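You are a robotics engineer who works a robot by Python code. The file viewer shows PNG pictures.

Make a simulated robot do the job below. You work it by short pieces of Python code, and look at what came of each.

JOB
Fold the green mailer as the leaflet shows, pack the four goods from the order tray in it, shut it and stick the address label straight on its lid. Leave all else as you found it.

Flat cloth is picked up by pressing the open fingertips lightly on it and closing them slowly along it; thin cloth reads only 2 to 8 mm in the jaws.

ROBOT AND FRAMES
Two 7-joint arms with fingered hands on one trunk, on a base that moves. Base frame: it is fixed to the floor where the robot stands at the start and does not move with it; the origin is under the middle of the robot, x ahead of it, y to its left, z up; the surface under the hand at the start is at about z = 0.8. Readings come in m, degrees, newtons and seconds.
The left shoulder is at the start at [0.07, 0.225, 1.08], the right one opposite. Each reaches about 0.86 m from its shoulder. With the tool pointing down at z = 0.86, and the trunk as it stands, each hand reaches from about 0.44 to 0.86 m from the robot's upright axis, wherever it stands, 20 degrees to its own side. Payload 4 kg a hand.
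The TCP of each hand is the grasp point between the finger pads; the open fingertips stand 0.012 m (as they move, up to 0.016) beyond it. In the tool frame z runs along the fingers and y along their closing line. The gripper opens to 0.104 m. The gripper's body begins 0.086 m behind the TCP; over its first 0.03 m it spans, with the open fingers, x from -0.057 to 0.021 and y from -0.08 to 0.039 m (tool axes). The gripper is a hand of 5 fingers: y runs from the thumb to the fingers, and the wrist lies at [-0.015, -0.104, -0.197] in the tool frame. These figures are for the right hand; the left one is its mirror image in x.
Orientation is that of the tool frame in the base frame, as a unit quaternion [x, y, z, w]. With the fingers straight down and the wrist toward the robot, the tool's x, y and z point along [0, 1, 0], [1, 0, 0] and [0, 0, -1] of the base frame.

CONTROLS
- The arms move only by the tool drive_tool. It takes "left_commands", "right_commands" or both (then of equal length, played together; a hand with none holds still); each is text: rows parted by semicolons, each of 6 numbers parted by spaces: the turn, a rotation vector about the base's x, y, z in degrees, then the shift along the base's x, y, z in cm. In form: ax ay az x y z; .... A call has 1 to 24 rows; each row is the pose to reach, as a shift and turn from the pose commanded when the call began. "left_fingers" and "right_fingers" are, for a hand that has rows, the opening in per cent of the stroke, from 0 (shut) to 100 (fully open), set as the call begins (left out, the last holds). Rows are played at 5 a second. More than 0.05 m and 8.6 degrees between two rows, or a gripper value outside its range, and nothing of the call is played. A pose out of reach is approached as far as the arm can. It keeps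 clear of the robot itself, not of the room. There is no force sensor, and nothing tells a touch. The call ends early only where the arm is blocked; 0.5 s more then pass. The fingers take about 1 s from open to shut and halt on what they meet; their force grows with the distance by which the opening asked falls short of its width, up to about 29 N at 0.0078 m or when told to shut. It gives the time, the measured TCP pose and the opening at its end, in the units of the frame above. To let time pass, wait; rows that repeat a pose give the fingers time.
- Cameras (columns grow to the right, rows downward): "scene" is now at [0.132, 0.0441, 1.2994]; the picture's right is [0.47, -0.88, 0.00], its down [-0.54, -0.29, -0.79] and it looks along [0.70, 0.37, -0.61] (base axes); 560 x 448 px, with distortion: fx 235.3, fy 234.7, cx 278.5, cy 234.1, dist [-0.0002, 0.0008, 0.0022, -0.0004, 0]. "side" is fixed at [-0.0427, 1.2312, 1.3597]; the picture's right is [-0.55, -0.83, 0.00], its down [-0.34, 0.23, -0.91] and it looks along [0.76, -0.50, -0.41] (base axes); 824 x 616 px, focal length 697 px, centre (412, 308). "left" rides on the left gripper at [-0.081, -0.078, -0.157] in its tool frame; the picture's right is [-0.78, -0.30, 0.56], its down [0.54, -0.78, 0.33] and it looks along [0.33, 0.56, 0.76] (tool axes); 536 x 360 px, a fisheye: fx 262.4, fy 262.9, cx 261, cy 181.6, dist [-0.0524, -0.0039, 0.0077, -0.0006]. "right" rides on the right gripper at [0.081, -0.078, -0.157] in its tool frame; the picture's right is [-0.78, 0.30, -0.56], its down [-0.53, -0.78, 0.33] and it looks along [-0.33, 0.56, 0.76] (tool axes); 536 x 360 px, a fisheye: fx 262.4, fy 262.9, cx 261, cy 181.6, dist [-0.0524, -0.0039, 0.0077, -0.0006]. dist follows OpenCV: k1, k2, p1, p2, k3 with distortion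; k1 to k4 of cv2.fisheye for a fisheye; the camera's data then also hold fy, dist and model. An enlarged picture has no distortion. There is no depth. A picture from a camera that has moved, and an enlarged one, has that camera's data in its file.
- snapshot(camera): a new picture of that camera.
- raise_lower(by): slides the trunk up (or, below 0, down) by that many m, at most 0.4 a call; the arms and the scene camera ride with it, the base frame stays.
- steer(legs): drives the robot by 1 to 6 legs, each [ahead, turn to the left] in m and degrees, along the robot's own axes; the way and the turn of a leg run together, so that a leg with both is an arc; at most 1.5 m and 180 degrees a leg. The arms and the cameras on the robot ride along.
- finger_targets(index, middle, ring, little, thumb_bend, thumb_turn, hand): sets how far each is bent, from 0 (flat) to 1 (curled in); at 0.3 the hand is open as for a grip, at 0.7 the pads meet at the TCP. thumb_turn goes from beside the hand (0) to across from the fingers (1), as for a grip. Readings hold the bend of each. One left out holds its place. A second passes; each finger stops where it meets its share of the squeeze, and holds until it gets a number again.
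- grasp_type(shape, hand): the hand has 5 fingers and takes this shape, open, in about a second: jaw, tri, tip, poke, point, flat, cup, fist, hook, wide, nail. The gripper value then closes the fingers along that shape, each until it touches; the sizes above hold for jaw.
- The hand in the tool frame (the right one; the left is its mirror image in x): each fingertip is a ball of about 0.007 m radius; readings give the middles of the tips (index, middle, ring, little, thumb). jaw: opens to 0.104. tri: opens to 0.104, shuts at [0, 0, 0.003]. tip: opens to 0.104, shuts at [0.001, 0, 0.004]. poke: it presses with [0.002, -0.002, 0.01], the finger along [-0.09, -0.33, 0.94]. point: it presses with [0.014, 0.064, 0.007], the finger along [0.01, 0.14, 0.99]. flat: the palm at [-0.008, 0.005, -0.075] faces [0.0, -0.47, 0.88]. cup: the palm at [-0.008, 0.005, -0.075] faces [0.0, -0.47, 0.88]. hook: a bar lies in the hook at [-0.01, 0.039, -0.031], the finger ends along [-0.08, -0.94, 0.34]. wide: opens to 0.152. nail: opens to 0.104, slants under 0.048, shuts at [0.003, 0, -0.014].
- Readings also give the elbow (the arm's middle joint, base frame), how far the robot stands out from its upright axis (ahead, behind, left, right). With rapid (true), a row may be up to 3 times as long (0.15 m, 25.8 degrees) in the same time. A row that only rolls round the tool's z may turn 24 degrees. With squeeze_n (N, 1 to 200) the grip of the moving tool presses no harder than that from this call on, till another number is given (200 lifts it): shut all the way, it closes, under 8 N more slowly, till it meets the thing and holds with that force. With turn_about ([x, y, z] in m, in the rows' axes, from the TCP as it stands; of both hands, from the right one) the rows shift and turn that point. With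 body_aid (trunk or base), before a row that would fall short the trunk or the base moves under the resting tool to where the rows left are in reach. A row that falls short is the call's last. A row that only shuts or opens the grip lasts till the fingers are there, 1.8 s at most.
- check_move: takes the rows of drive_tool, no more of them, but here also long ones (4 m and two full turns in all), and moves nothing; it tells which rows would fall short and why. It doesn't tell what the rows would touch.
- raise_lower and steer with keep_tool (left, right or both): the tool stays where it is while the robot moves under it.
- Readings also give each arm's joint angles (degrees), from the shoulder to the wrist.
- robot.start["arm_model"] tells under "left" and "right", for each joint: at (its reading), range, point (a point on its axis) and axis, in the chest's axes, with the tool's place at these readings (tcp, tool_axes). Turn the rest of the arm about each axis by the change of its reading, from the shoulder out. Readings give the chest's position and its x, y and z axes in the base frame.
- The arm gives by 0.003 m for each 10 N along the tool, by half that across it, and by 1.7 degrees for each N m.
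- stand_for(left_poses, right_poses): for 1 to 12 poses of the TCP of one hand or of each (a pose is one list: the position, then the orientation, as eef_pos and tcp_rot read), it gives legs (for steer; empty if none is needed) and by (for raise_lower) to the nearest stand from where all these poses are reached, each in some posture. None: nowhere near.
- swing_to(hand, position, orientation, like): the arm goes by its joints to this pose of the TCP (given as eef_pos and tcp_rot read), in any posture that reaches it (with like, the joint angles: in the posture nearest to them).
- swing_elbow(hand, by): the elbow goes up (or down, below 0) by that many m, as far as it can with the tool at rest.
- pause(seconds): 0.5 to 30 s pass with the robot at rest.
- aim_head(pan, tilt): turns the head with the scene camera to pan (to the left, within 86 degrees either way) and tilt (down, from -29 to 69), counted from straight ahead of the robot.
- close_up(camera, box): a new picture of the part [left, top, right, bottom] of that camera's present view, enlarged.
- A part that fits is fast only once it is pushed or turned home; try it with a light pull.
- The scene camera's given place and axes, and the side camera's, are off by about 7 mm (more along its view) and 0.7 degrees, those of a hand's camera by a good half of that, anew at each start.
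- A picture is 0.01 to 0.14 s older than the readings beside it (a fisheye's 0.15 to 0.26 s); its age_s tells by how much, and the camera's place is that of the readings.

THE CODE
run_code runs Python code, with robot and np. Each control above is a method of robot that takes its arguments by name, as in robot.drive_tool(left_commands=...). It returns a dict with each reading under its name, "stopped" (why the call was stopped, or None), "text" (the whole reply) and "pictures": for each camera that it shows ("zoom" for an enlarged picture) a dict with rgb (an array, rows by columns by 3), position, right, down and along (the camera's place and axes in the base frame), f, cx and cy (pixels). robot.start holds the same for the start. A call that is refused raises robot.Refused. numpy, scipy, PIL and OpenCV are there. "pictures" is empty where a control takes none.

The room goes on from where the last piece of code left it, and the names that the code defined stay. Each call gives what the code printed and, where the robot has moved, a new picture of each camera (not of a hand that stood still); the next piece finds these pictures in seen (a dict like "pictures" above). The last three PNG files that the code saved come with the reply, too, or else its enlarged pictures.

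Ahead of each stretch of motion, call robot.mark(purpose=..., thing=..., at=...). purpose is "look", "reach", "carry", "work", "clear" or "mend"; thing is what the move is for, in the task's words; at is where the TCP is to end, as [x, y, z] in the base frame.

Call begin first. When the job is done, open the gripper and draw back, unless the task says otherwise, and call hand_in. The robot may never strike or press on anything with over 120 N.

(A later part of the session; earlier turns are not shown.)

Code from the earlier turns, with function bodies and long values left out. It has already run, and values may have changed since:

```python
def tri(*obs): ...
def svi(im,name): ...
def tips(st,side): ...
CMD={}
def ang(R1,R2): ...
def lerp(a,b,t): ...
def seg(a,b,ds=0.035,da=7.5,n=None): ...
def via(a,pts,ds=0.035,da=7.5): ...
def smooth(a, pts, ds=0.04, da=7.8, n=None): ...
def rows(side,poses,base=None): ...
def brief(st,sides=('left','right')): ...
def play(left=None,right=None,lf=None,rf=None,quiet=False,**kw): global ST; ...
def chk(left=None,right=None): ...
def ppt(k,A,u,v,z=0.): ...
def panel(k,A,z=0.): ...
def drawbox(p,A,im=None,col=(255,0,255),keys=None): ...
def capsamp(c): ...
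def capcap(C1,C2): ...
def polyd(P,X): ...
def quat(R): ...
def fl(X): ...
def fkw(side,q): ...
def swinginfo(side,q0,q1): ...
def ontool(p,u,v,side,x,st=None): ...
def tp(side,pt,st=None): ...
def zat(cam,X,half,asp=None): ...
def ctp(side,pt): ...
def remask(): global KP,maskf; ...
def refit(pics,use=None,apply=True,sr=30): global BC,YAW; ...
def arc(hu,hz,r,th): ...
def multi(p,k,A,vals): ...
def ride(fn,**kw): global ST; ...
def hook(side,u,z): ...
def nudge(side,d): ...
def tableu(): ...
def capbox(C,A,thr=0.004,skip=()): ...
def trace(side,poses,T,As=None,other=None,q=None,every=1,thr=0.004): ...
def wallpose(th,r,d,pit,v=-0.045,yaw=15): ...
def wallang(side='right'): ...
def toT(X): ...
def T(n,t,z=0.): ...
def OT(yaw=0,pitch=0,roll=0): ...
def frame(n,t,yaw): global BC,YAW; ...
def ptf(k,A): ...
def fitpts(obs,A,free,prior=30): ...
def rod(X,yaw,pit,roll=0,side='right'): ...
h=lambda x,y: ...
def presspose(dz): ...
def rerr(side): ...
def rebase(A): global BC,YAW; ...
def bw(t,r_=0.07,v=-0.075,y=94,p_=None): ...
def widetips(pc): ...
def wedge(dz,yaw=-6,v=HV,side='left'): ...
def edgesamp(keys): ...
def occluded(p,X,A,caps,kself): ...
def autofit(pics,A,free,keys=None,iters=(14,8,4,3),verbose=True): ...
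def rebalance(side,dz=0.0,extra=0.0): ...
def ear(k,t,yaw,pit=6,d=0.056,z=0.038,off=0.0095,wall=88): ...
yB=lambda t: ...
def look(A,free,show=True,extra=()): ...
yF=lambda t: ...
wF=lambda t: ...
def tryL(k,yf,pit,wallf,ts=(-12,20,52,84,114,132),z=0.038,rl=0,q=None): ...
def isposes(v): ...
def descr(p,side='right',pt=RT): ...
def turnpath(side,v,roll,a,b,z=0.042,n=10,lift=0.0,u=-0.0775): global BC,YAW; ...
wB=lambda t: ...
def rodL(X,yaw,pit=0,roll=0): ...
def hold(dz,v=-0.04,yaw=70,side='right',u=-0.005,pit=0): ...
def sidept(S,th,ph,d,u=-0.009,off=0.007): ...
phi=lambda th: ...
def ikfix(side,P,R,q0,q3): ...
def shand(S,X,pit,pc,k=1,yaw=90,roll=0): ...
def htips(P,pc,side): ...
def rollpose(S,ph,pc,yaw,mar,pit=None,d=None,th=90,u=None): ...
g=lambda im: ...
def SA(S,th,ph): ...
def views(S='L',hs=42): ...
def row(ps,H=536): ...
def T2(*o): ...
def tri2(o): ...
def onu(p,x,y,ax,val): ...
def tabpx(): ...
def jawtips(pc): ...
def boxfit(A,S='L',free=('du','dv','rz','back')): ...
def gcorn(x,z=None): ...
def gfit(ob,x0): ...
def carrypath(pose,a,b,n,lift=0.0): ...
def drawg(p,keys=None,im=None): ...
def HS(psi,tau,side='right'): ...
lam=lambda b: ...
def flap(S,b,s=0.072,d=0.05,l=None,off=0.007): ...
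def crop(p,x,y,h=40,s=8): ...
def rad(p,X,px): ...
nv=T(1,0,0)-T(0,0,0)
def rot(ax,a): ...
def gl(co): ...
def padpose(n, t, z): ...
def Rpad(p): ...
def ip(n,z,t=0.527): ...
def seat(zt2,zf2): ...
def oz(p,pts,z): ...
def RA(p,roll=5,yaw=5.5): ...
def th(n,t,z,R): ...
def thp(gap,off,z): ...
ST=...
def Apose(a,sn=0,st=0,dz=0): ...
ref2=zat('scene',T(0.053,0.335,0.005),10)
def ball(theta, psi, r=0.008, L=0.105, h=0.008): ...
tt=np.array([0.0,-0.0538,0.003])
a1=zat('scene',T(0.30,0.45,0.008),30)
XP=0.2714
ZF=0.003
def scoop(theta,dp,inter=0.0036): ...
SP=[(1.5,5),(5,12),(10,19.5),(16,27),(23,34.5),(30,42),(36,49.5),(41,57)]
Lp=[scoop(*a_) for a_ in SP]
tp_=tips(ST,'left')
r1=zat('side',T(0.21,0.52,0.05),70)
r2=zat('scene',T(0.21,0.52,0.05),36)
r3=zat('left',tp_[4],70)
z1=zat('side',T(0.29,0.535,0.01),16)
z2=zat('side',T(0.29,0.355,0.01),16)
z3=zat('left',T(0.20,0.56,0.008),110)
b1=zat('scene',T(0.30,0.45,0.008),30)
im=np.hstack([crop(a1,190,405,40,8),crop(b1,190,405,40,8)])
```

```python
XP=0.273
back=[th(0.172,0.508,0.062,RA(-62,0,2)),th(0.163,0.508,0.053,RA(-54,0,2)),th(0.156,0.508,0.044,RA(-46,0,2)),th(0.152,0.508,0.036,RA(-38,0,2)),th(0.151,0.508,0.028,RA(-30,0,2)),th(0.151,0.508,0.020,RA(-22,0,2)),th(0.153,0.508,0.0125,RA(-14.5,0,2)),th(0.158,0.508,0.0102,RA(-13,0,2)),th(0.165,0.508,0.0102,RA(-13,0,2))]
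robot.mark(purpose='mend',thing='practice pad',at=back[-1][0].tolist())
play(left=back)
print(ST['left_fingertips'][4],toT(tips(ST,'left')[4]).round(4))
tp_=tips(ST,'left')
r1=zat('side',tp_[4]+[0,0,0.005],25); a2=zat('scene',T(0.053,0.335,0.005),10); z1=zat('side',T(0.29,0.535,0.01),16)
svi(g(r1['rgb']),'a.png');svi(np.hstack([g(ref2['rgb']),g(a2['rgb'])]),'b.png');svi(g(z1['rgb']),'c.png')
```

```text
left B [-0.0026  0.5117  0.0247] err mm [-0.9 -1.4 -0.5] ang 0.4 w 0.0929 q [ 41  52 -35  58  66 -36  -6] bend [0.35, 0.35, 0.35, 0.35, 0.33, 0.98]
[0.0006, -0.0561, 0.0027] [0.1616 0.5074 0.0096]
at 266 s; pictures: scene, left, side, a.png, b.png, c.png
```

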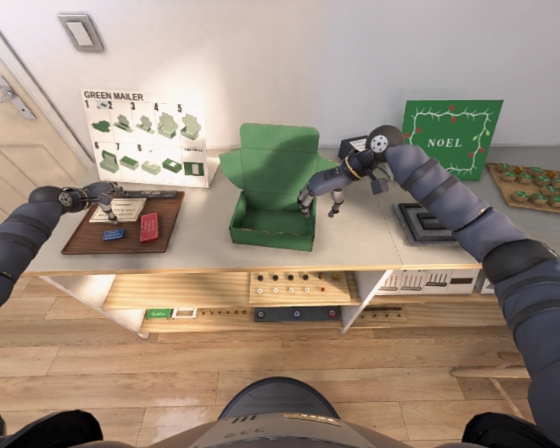

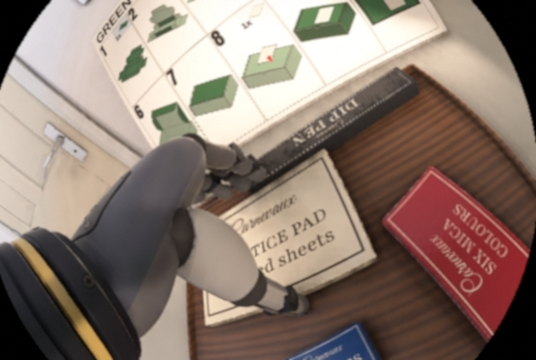

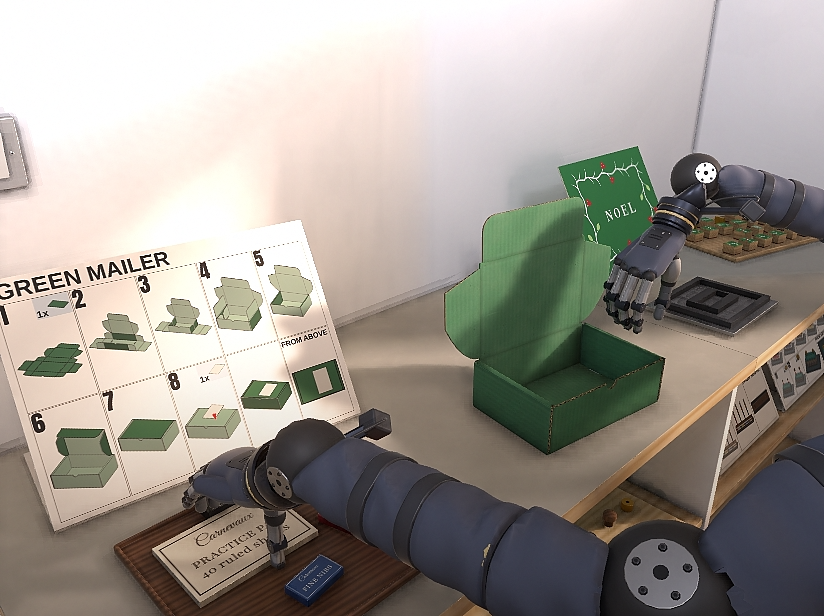

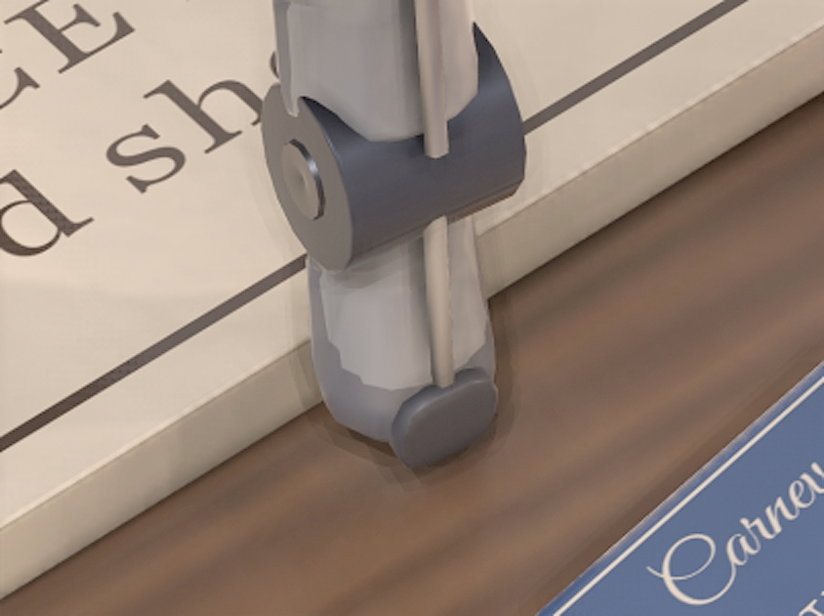

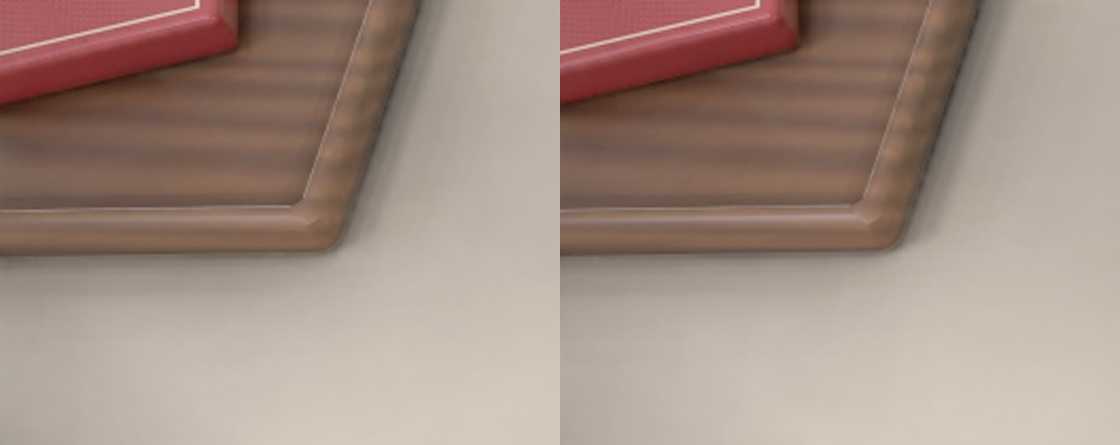

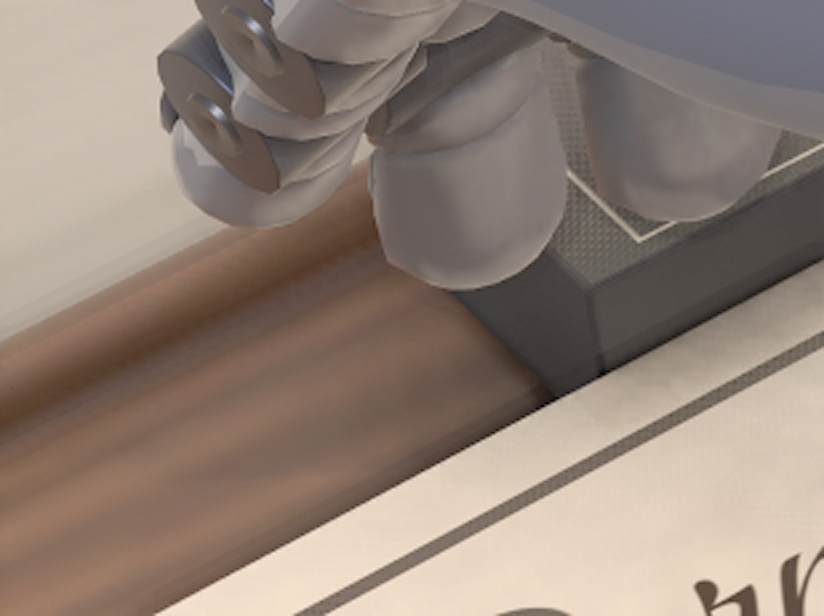

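```python
XP=0.274; ZF=0.0013
Lp=[scoop(0,0,0.0062)]+[scoop(a_,b_,0.0068) for a_,b_ in [(0.3,4),(0.7,9),(1.6,14.5),(3.6,20),(7,25.5)]]
print([toT(p_[0]+p_[1]@tt).round(4).tolist() for p_ in Lp])
robot.mark(purpose='work',thing='practice pad',at=Lp[-1][0].tolist())
play(left=Lp)
print(ST['left_fingertips'][4],toT(tips(ST,'left')[4]).round(4))
tp_=tips(ST,'left')
r1=zat('side',T(0.21,0.54,0.02),70); r2=zat('scene',T(0.21,0.50,0.02),36); r3=zat('left',tp_[4],60)
svi(g(r1['rgb']),'a.png');svi(g(r2['rgb']),'b.png');svi(g(r3['rgb']),'c.png')
```

```text
[[0.1672, 0.508, 0.0093], [0.1678, 0.508, 0.0093], [0.1678, 0.508, 0.0092], [0.1678, 0.508, 0.01], [0.1678, 0.508, 0.0127], [0.168, 0.508, 0.0177]]
left B [-0.0092  0.5114  0.0547] err mm [ 0.8 -0.   1.1] ang 0.6 w 0.0904 q [ 21  56 -25  71  62  -5  -2] bend [0.35, 0.35, 0.35, 0.35, 0.36, 0.98]
[-0.0017, -0.0522, 0.0036] [0.1706 0.5066 0.0193]
at 268 s; pictures: scene, left, side, a.png, b.png, c.png
```

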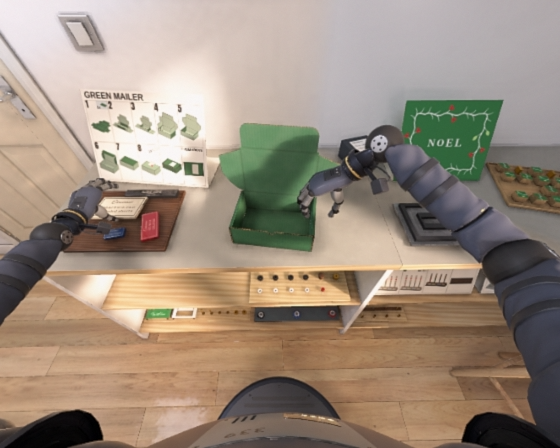

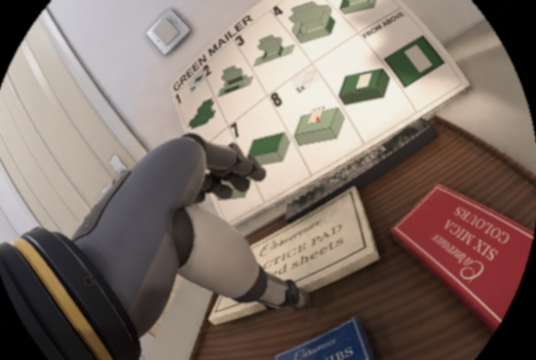

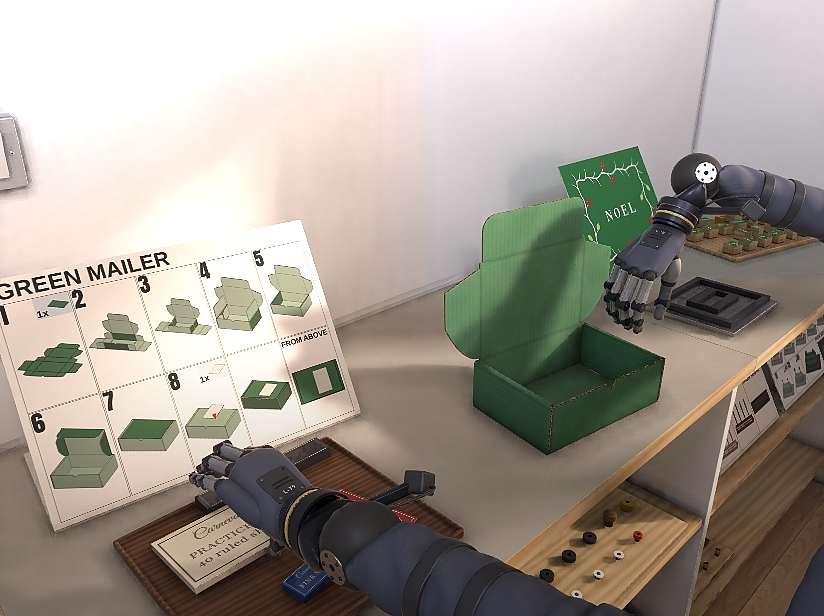

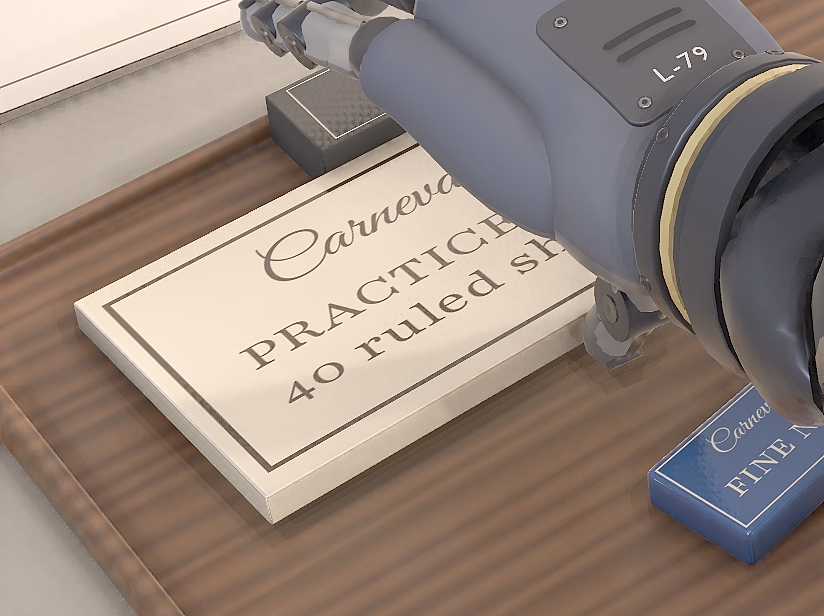

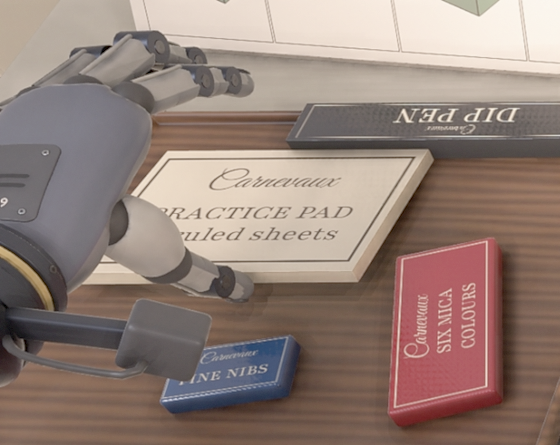

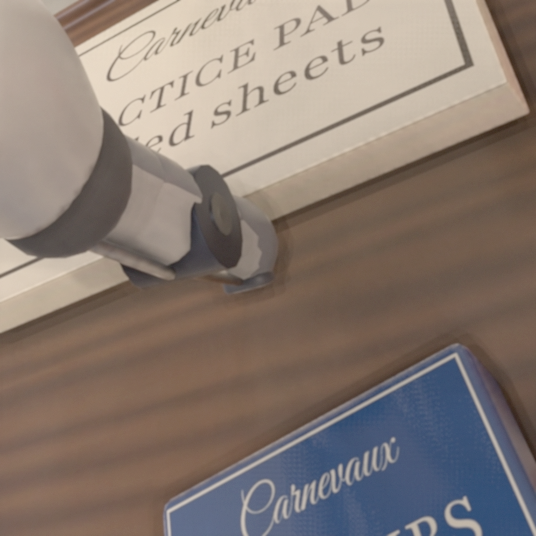

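```python
for nm,ob in dict(NRtop=[(r2,355,268),(r3,511,82)],NRbot=[(r2,358,281),(r3,528,112)],thumb=[(r1,612,336),(r2,236,286),(r3,243,245)],FL=[(r1,74,304),(r2,164,151)]).items():
    X,e=tri(*ob); print(nm,toT(X).round(4),e)
print('far edge',oz(r2,[(164,151),(428,149)],0.011),oz(r1,[(74,304)],0.011))
print('pen',oz(r2,[(306,103),(286,140)],0.019),oz(r1,[(265,95),(323,148)],0.019))
# near-left corner on the circle about the far edge
FLp=oz(r1,[(74,304)],0.011)[0]
for z in (0.018,0.022,0.026,0.030): 
    X=oz(r1,[(269,497)],z)[0]; print(z,X,np.linalg.norm(X-FLp).round(4))
a2=zat('scene',T(0.053,0.335,0.005),10)
s1=zat('side',tp_[4],18); s2=zat('scene',tp_[4],9)
svi(np.hstack([g(ref2['rgb']),g(a2['rgb'])]),'b.png'); svi(row([g(s1['rgb']),g(s2['rgb'])],500) if False else g(s1['rgb']),'a.png'); svi(g(s2['rgb']),'c.png')
```

```text
NRtop [0.1783 0.449  0.019 ] [0.0024 0.0024]
NRbot [0.1747 0.4491 0.0138] [0.0017 0.0017]
thumb [0.1696 0.5087 0.017 ] [0.0009 0.0017 0.0025]
FL [0.28   0.5968 0.012 ] [0.0001 0.0001]
far edge [[0.2813 0.5979 0.011 ]
 [0.2802 0.4483 0.011 ]] [[0.281  0.5964 0.011 ]]
pen [[0.3115 0.525  0.019 ]
 [0.2804 0.5246 0.019 ]] [[0.312  0.526  0.019 ]
 [0.2813 0.5256 0.019 ]]
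0.018 [0.1816 0.5947 0.018 ] 0.0997
0.022 [0.1777 0.5962 0.022 ] 0.1039
0.026 [0.1737 0.5977 0.026 ] 0.1084
0.03 [0.1698 0.5993 0.03  ] 0.1128
at 268 s; pictures: b.png, a.png, c.png
```

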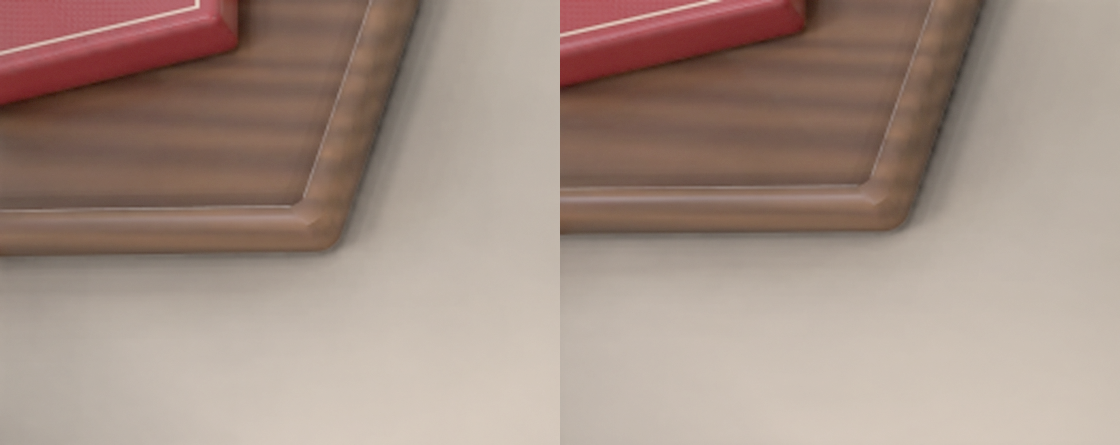

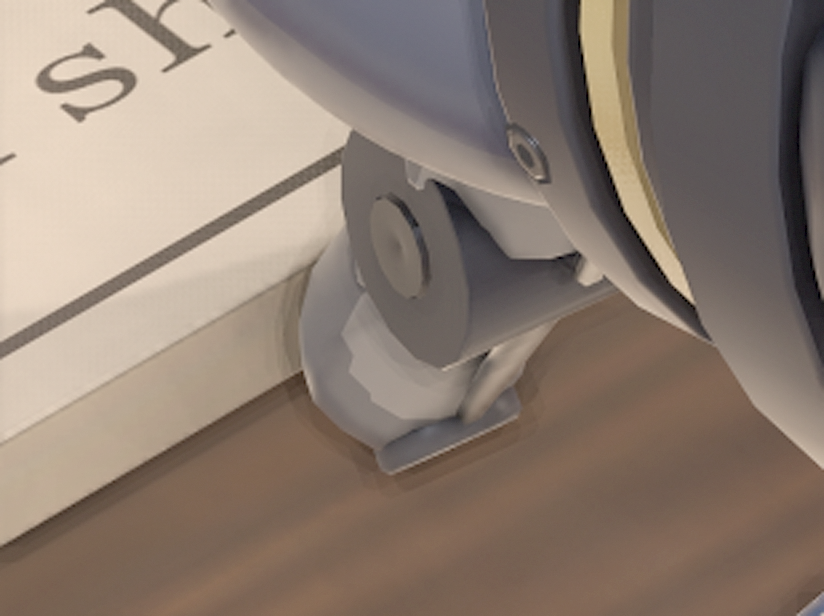

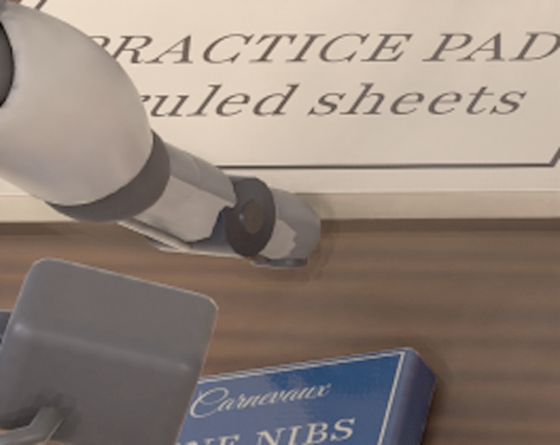

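```python
SP=[(9.5,29.5),(13,34),(17.5,38.5),(22.5,43),(28,47.5),(33.5,52),(39,56),(43,60)]
Lp=[]
for i,(a_,b_) in enumerate(SP):
    XP=0.2808+0.0012*(i+1)
    Lp.append(scoop(a_,b_,0.0005))
print([toT(p_[0]+p_[1]@tt).round(4).tolist() for p_ in Lp])
robot.mark(purpose='work',thing='practice pad',at=Lp[-1][0].tolist())
play(left=Lp)
print(ST['left_fingertips'][4],toT(tips(ST,'left')[4]).round(4))
tp_=tips(ST,'left')
r1=zat('side',T(0.23,0.54,0.045),70); r2=zat('scene',T(0.23,0.50,0.045),36); r3=zat('left',tp_[4],70)
svi(g(r1['rgb']),'a.png');svi(g(r2['rgb']),'b.png');svi(g(r3['rgb']),'c.png')
```

```text
[[0.1701, 0.508, 0.0225], [0.1721, 0.508, 0.0282], [0.1748, 0.508, 0.0357], [0.1782, 0.508, 0.0439], [0.1829, 0.508, 0.0527], [0.1885, 0.508, 0.0604], [0.195, 0.508, 0.0674], [0.2005, 0.508, 0.0722]]
left B [-0.0051  0.5115  0.1247] err mm [-0.3  0.2  0.2] ang 0.3 w 0.089 q [ 20  52 -27  63  54  37   5] bend [0.35, 0.35, 0.35, 0.35, 0.37, 0.98]
[-0.0002, -0.051, 0.0031] [0.2011 0.5082 0.075 ]
at 270 s; pictures: scene, left, side, a.png, b.png, c.png
```

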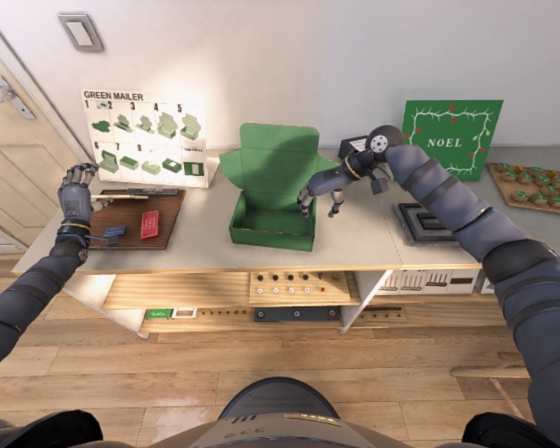

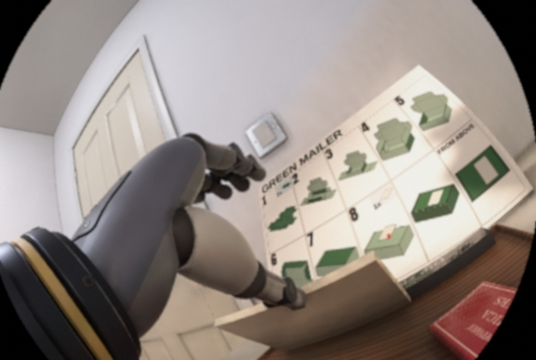

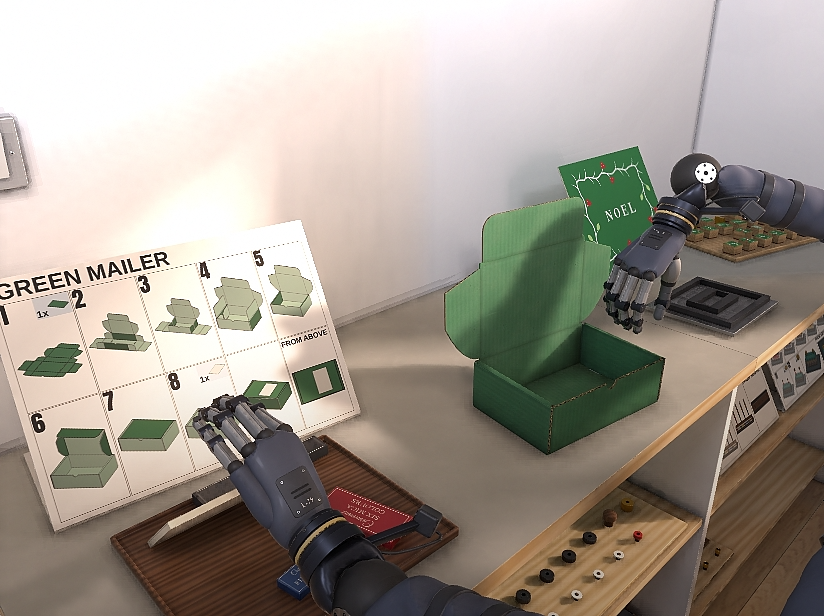

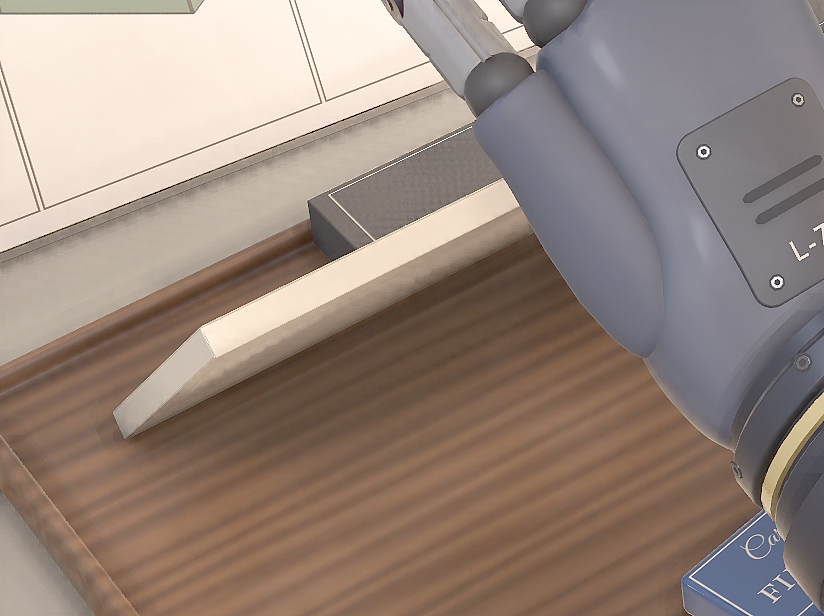

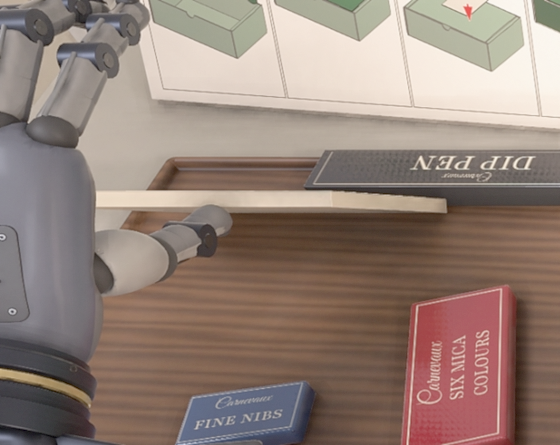

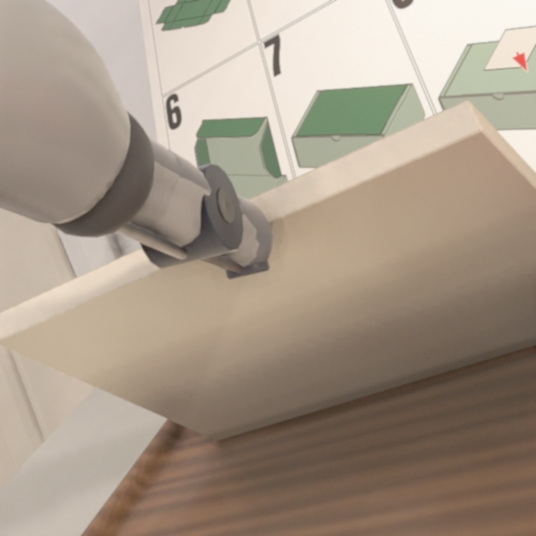

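```python
Q={}
for nm,ob in dict(NRtop=[(r2,331,191),(r3,469,101)],NRbot=[(r2,332,206),(r3,477,130)],NLbot=[(r1,215,358),(r3,-3,342)],FLbot=[(r1,127,440),(r3,217,440)],thumb=[(r2,213,221),(r3,240,228)]).items():
    X,e=tri(*ob); Q[nm]=toT(X); print(nm,toT(X).round(4),e)
print('FLbot',oz(r1,[(127,440)],0.003),'FRbot',oz(r2,[(446,213)],0.003))
print('pen',oz(r2,[(325,150),(305,187)],0.019))
Fb=oz(r1,[(127,440)],0.003)[0]
for z in (0.066,0.07,0.074,0.078):
    X=oz(r1,[(215,358)],z)[0]; print(z,X,np.linalg.norm(X-Fb).round(4))
```

```text
NRtop [0.2188 0.4531 0.0763] [0.0019 0.0019]
NRbot [0.214  0.454  0.0707] [0.0015 0.0015]
NLbot [0.2101 0.5987 0.0731] [0.0038 0.0038]
FLbot [0.2842 0.5965 0.0019] [0.0012 0.0012]
thumb [0.2032 0.5103 0.0725] [0.0001 0.0001]
FLbot [[0.2845 0.5962 0.003 ]] FRbot [[0.2816 0.4491 0.003 ]]
pen [[0.3187 0.5239 0.019 ]
 [0.2872 0.5234 0.019 ]]
0.066 [0.2237 0.593  0.066 ] 0.0876
0.07 [0.219  0.5947 0.07  ] 0.0937
0.074 [0.2144 0.5964 0.074 ] 0.0998
0.078 [0.2097 0.5981 0.078 ] 0.1059
at 270 s; pictures: none, as the robot has not moved
```

```python
FB=np.array([0.2835,0.003])   # far bottom edge (n,z)
def under(theta,rad,pitch,t=0.508,d=0.008):
    c,s_=np.cos(np.radians(theta)),np.sin(np.radians(theta))
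    return th(FB[0]-rad*c-d*s_,t,FB[1]+rad*s_-d*c,RA(pitch,0,1))
# where is the commanded ball now in these terms?
Xb=toT(CMD['left'][0]+CMD['left'][1]@tt); v_=np.array([Xb[0],Xb[2]])-FB
th0=43.5; c,s_=np.cos(np.radians(th0)),np.sin(np.radians(th0))
print('rad',v_@[-c,s_],'under',v_@[-s_,-c])
r0=v_@[-c,s_]; d0=v_@[-s_,-c]
Lp=[under(45.5,r0-0.002,-78,0.508,d0+0.0007),under(47.5,r0-0.005,-83,0.508,d0+0.0013),under(48,r0-0.010,-84,0.509,0.008),under(47,r0-0.016,-80,0.511),under(45,0.088,-73,0.513),under(43,0.086,-65,0.514),under(41,0.086,-57,0.514)]
print([toT(p_[0]+p_[1]@tt).round(4).tolist() for p_ in Lp]); chk(left=Lp)
robot.mark(purpose='reach',thing='practice pad',at=Lp[-1][0].tolist())
play(left=Lp)
print(ST['left_fingertips'][4],toT(tips(ST,'left')[4]).round(4))
tp_=tips(ST,'left')
r1=zat('side',T(0.23,0.54,0.045),70); r2=zat('scene',T(0.23,0.50,0.045),36); r3=zat('left',tp_[4],70)
svi(g(r1['rgb']),'a.png');svi(g(r2['rgb']),'b.png');svi(g(r3['rgb']),'c.png')
```

```text
rad 0.10781508812226792 under 0.006925556035094133
[[0.2039, 0.508, 0.0731], [0.208, 0.508, 0.0732], [0.2121, 0.509, 0.0703], [0.215, 0.511, 0.0647], [0.2156, 0.513, 0.0596], [0.2151, 0.514, 0.0558], [0.2133, 0.514, 0.0534]]
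every row is in reach
left fingertips at the last pose, as now bent (base frame): [[0.623, 1.048, 0.945], [0.62, 1.064, 0.945], [0.614, 1.079, 0.948], [0.597, 1.092, 0.957], [0.566, 1.043, 0.859]]
left B [0.0218 0.5214 0.0995] err mm [ 1.   0.2 -0.6] ang 0.5 w 0.0915 q [ 28  55 -34  62  50  19  12] bend [0.35, 0.35, 0.35, 0.35, 0.35, 0.98]
[0.0, -0.0538, 0.0023] [0.2139 0.5143 0.0531]
at 272 s; pictures: scene, left, side, a.png, b.png, c.png
```

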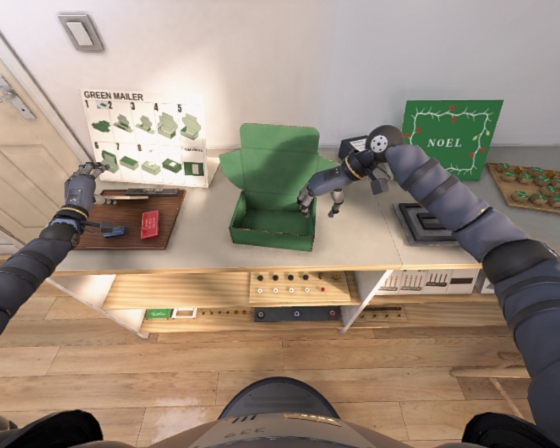

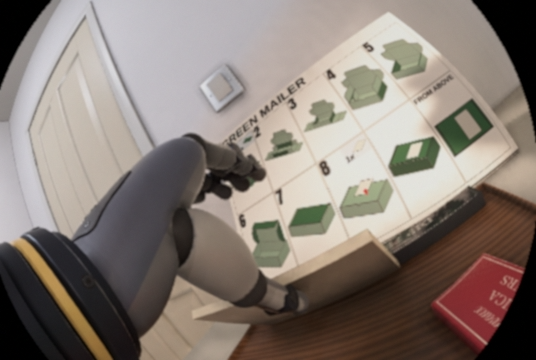

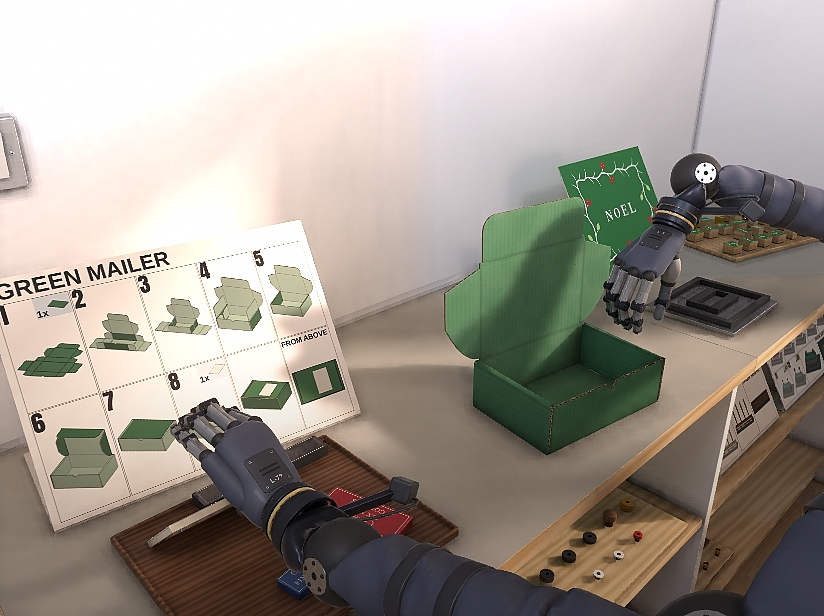

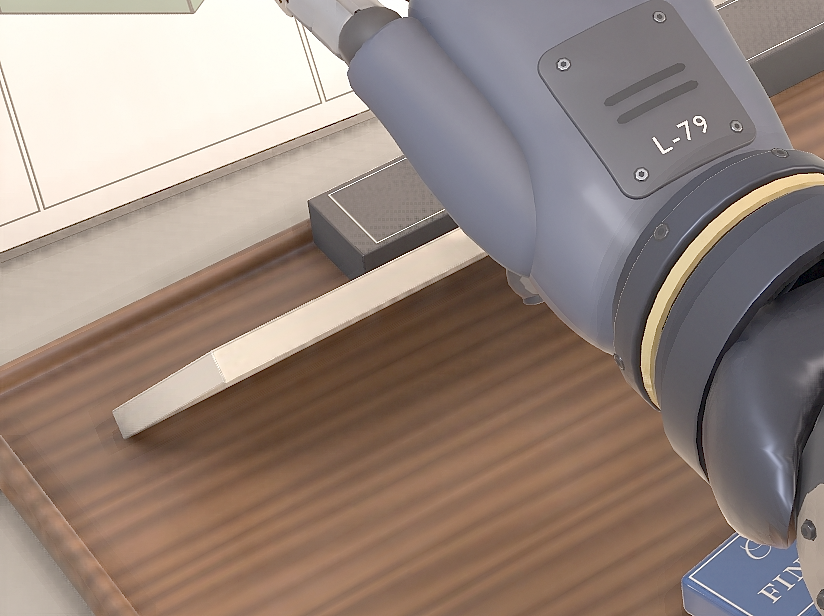

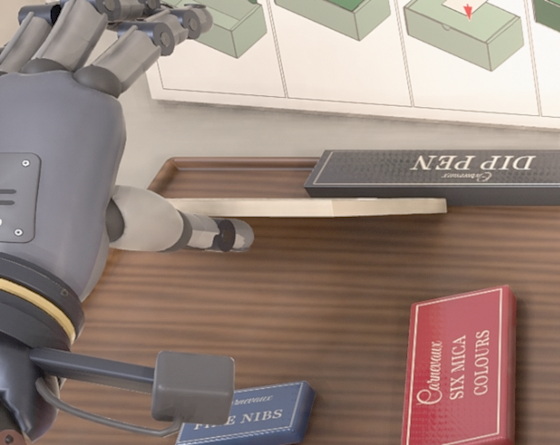

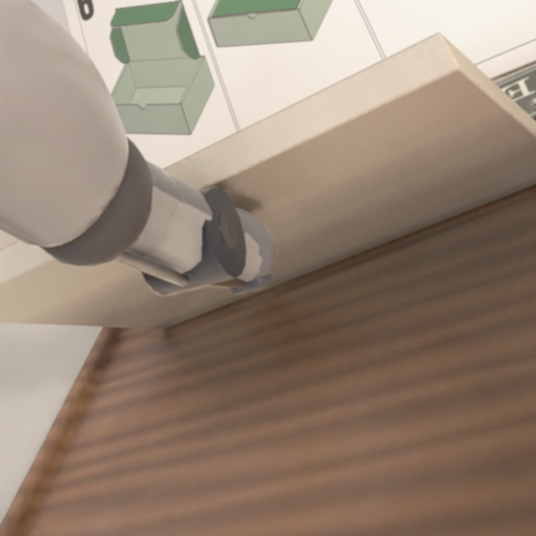

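```python
Xt=CMD['left'][0]+CMD['left'][1]@tt+0.002*nv
Rg=RA(-52,0,1); ts=np.array([0,-0.012,0.003])
fin=(Xt-Rg@ts,Rg)
Lp=seg(CMD['left'],fin,n=3)+[fin]
robot.mark(purpose='reach',thing='practice pad',at=fin[0].tolist())
play(left=Lp,lf=0)
print(ST['left_fingertips'])
tp_=tips(ST,'left')
r1=zat('side',T(0.23,0.54,0.045),70); r2=zat('scene',T(0.23,0.50,0.045),36); r3=zat('left',tp_[4],100)
svi(g(r1['rgb']),'a.png');svi(g(r2['rgb']),'b.png');svi(g(r3['rgb']),'c.png')
```

```text
left B [0.0017 0.5177 0.0646] err mm [ 0.4 -0.2 -0.1] ang 0.4 w 0.0616 q [ 24  56 -33  64  50  16  12] bend [0.48, 0.48, 0.48, 0.28, 0.44, 0.99]
[[-0.0056, 0.0355, 0.004], [0.0107, 0.0359, 0.0042], [0.0272, 0.0359, 0.0003], [0.043, 0.0586, -0.0205], [0.0002, -0.0402, 0.0033]]
at 273 s; pictures: scene, left, side, a.png, b.png, c.png
```

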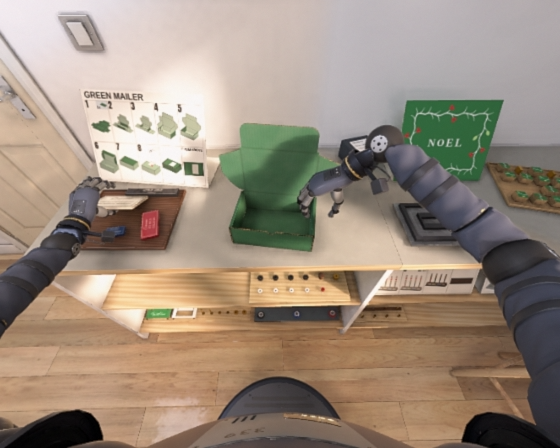

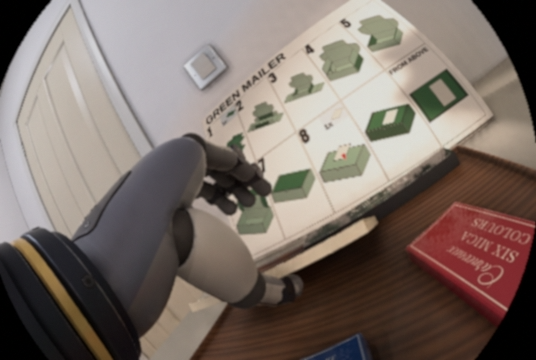

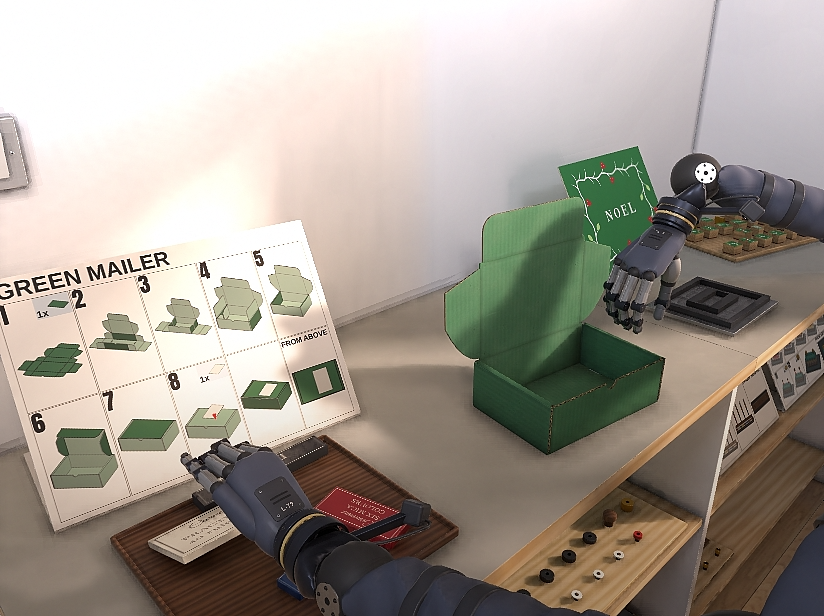

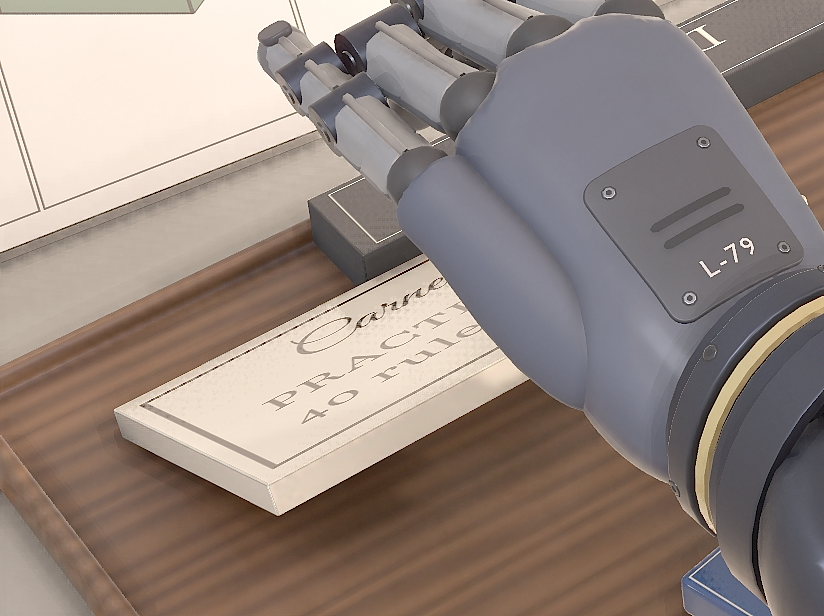

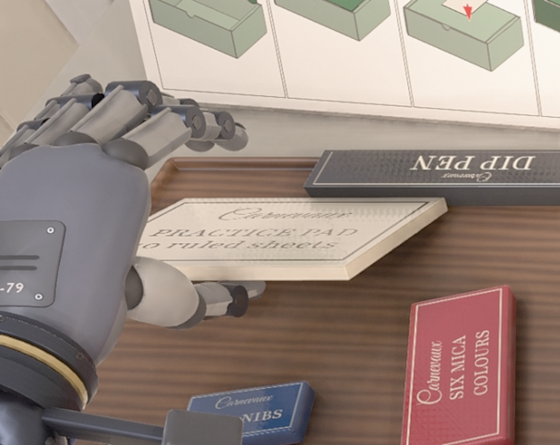

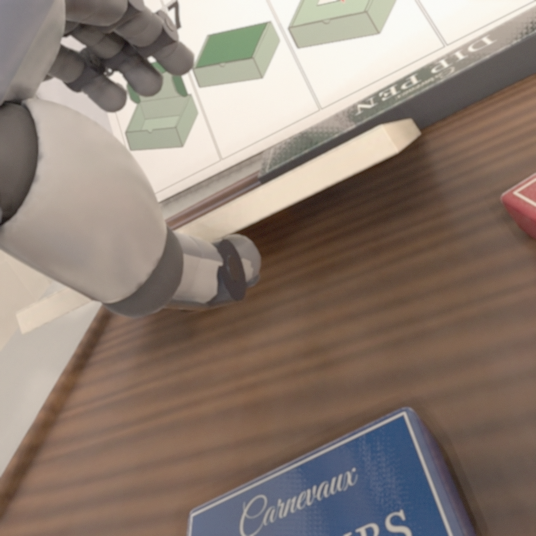

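```python
robot.mark(purpose='reach',thing='practice pad',at=CMD['left'][0].tolist())
play(left=[CMD['left']],lf=0)
print(ST['left_fingertips'])
tp_=tips(ST,'left')
r1=zat('side',T(0.23,0.54,0.045),70); r2=zat('scene',T(0.23,0.50,0.045),36); r3=zat('left',tp_[4],100)
svi(g(r1['rgb']),'a.png');svi(g(r2['rgb']),'b.png');svi(g(r3['rgb']),'c.png')
```

```text
left B [0.0015 0.5177 0.0647] err mm [ 0.2 -0.1  0. ] ang 0.4 w 0.0406 q [ 24  56 -33  64  50  16  12] bend [0.58, 0.58, 0.58, 0.27, 0.5, 1.0]
[[-0.0062, 0.0231, 0.0042], [0.0108, 0.0215, 0.0035], [0.0269, 0.0228, -0.0004], [0.0427, 0.0589, -0.0213], [0.0005, -0.033, 0.0035]]
at 274 s; pictures: scene, left, side, a.png, b.png, c.png
```

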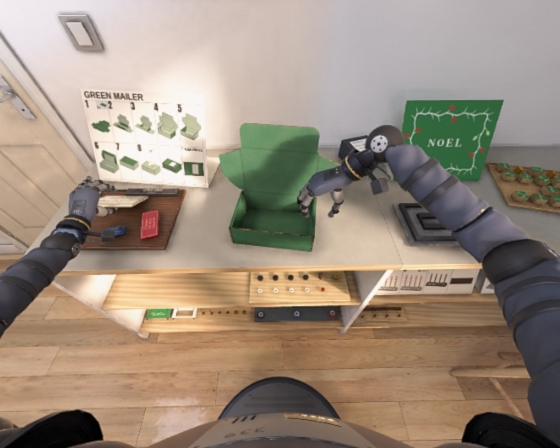

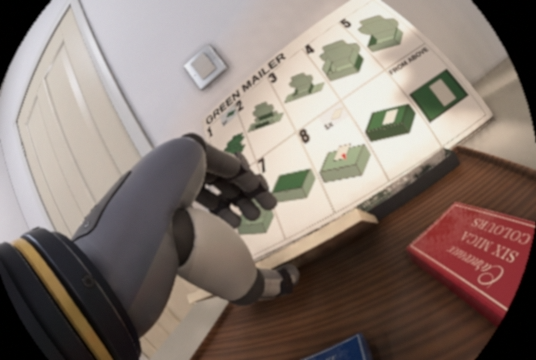

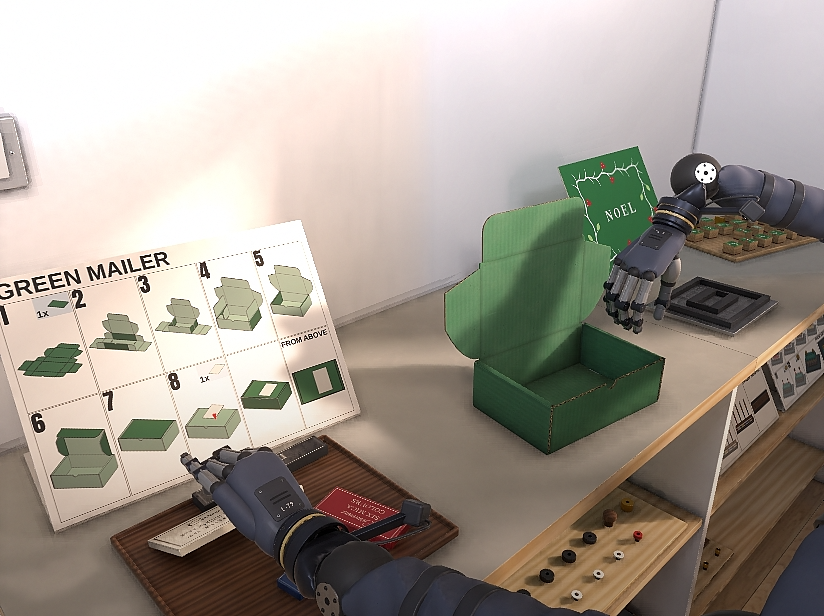

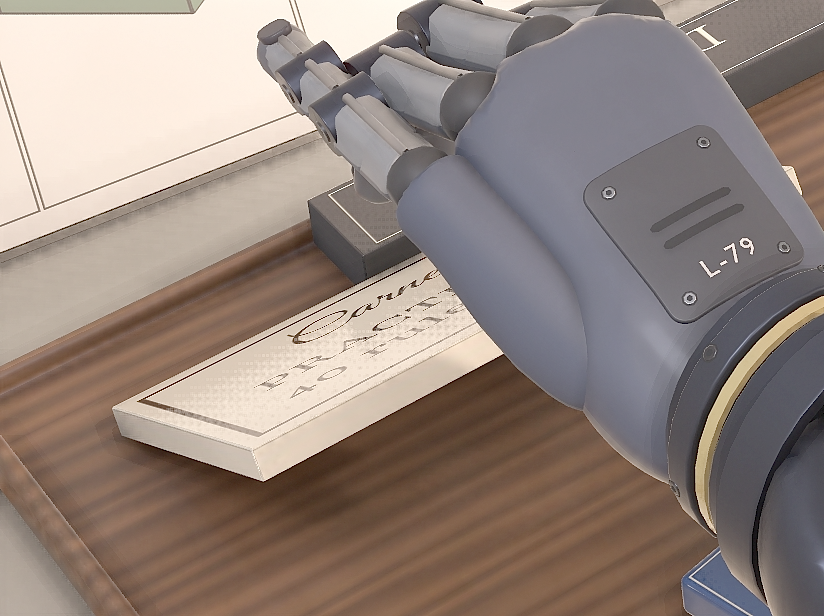

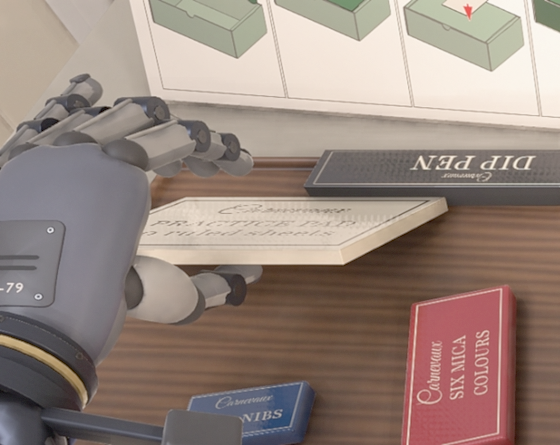

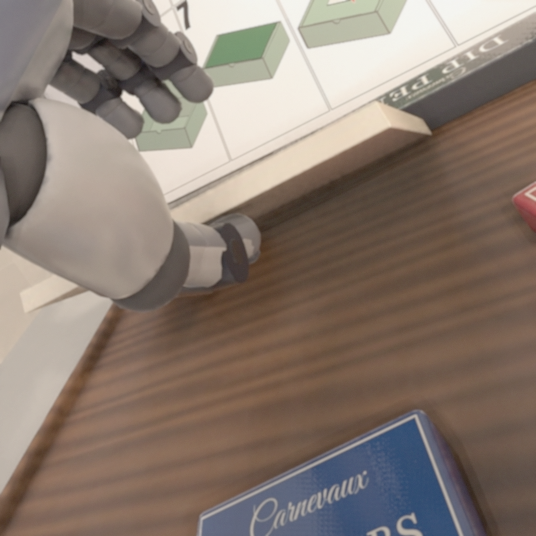

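```python
robot.mark(purpose='reach',thing='practice pad',at=CMD['left'][0].tolist())
for i in range(3):
    ST=robot.pause(seconds=1.2 if i==0 else 0.8); print(ST['left_width'],ST['left_fingertips'])
    if ST['left_width']<0.0095: break
tp_=tips(ST,'left')
r1=zat('side',T(0.23,0.54,0.045),70); r2=zat('scene',T(0.23,0.50,0.045),36); r3=zat('left',tp_[4],100)
svi(g(r1['rgb']),'a.png');svi(g(r2['rgb']),'b.png');svi(g(r3['rgb']),'c.png')
```

```text
0.0151 [[-0.0062, -0.0021, 0.0025], [0.0115, 0.0036, 0.0026], [0.0269, 0.002, -0.0009], [0.043, 0.0581, -0.0199], [-0.0017, -0.0229, 0.0021]]
0.0013 [[-0.0059, -0.0026, 0.0013], [0.0123, -0.0023, 0.0021], [0.0263, -0.0007, -0.0017], [0.043, 0.0532, -0.0162], [-0.0011, -0.0187, 0.0013]]
at 276 s; pictures: scene, left, side, a.png, b.png, c.png
```

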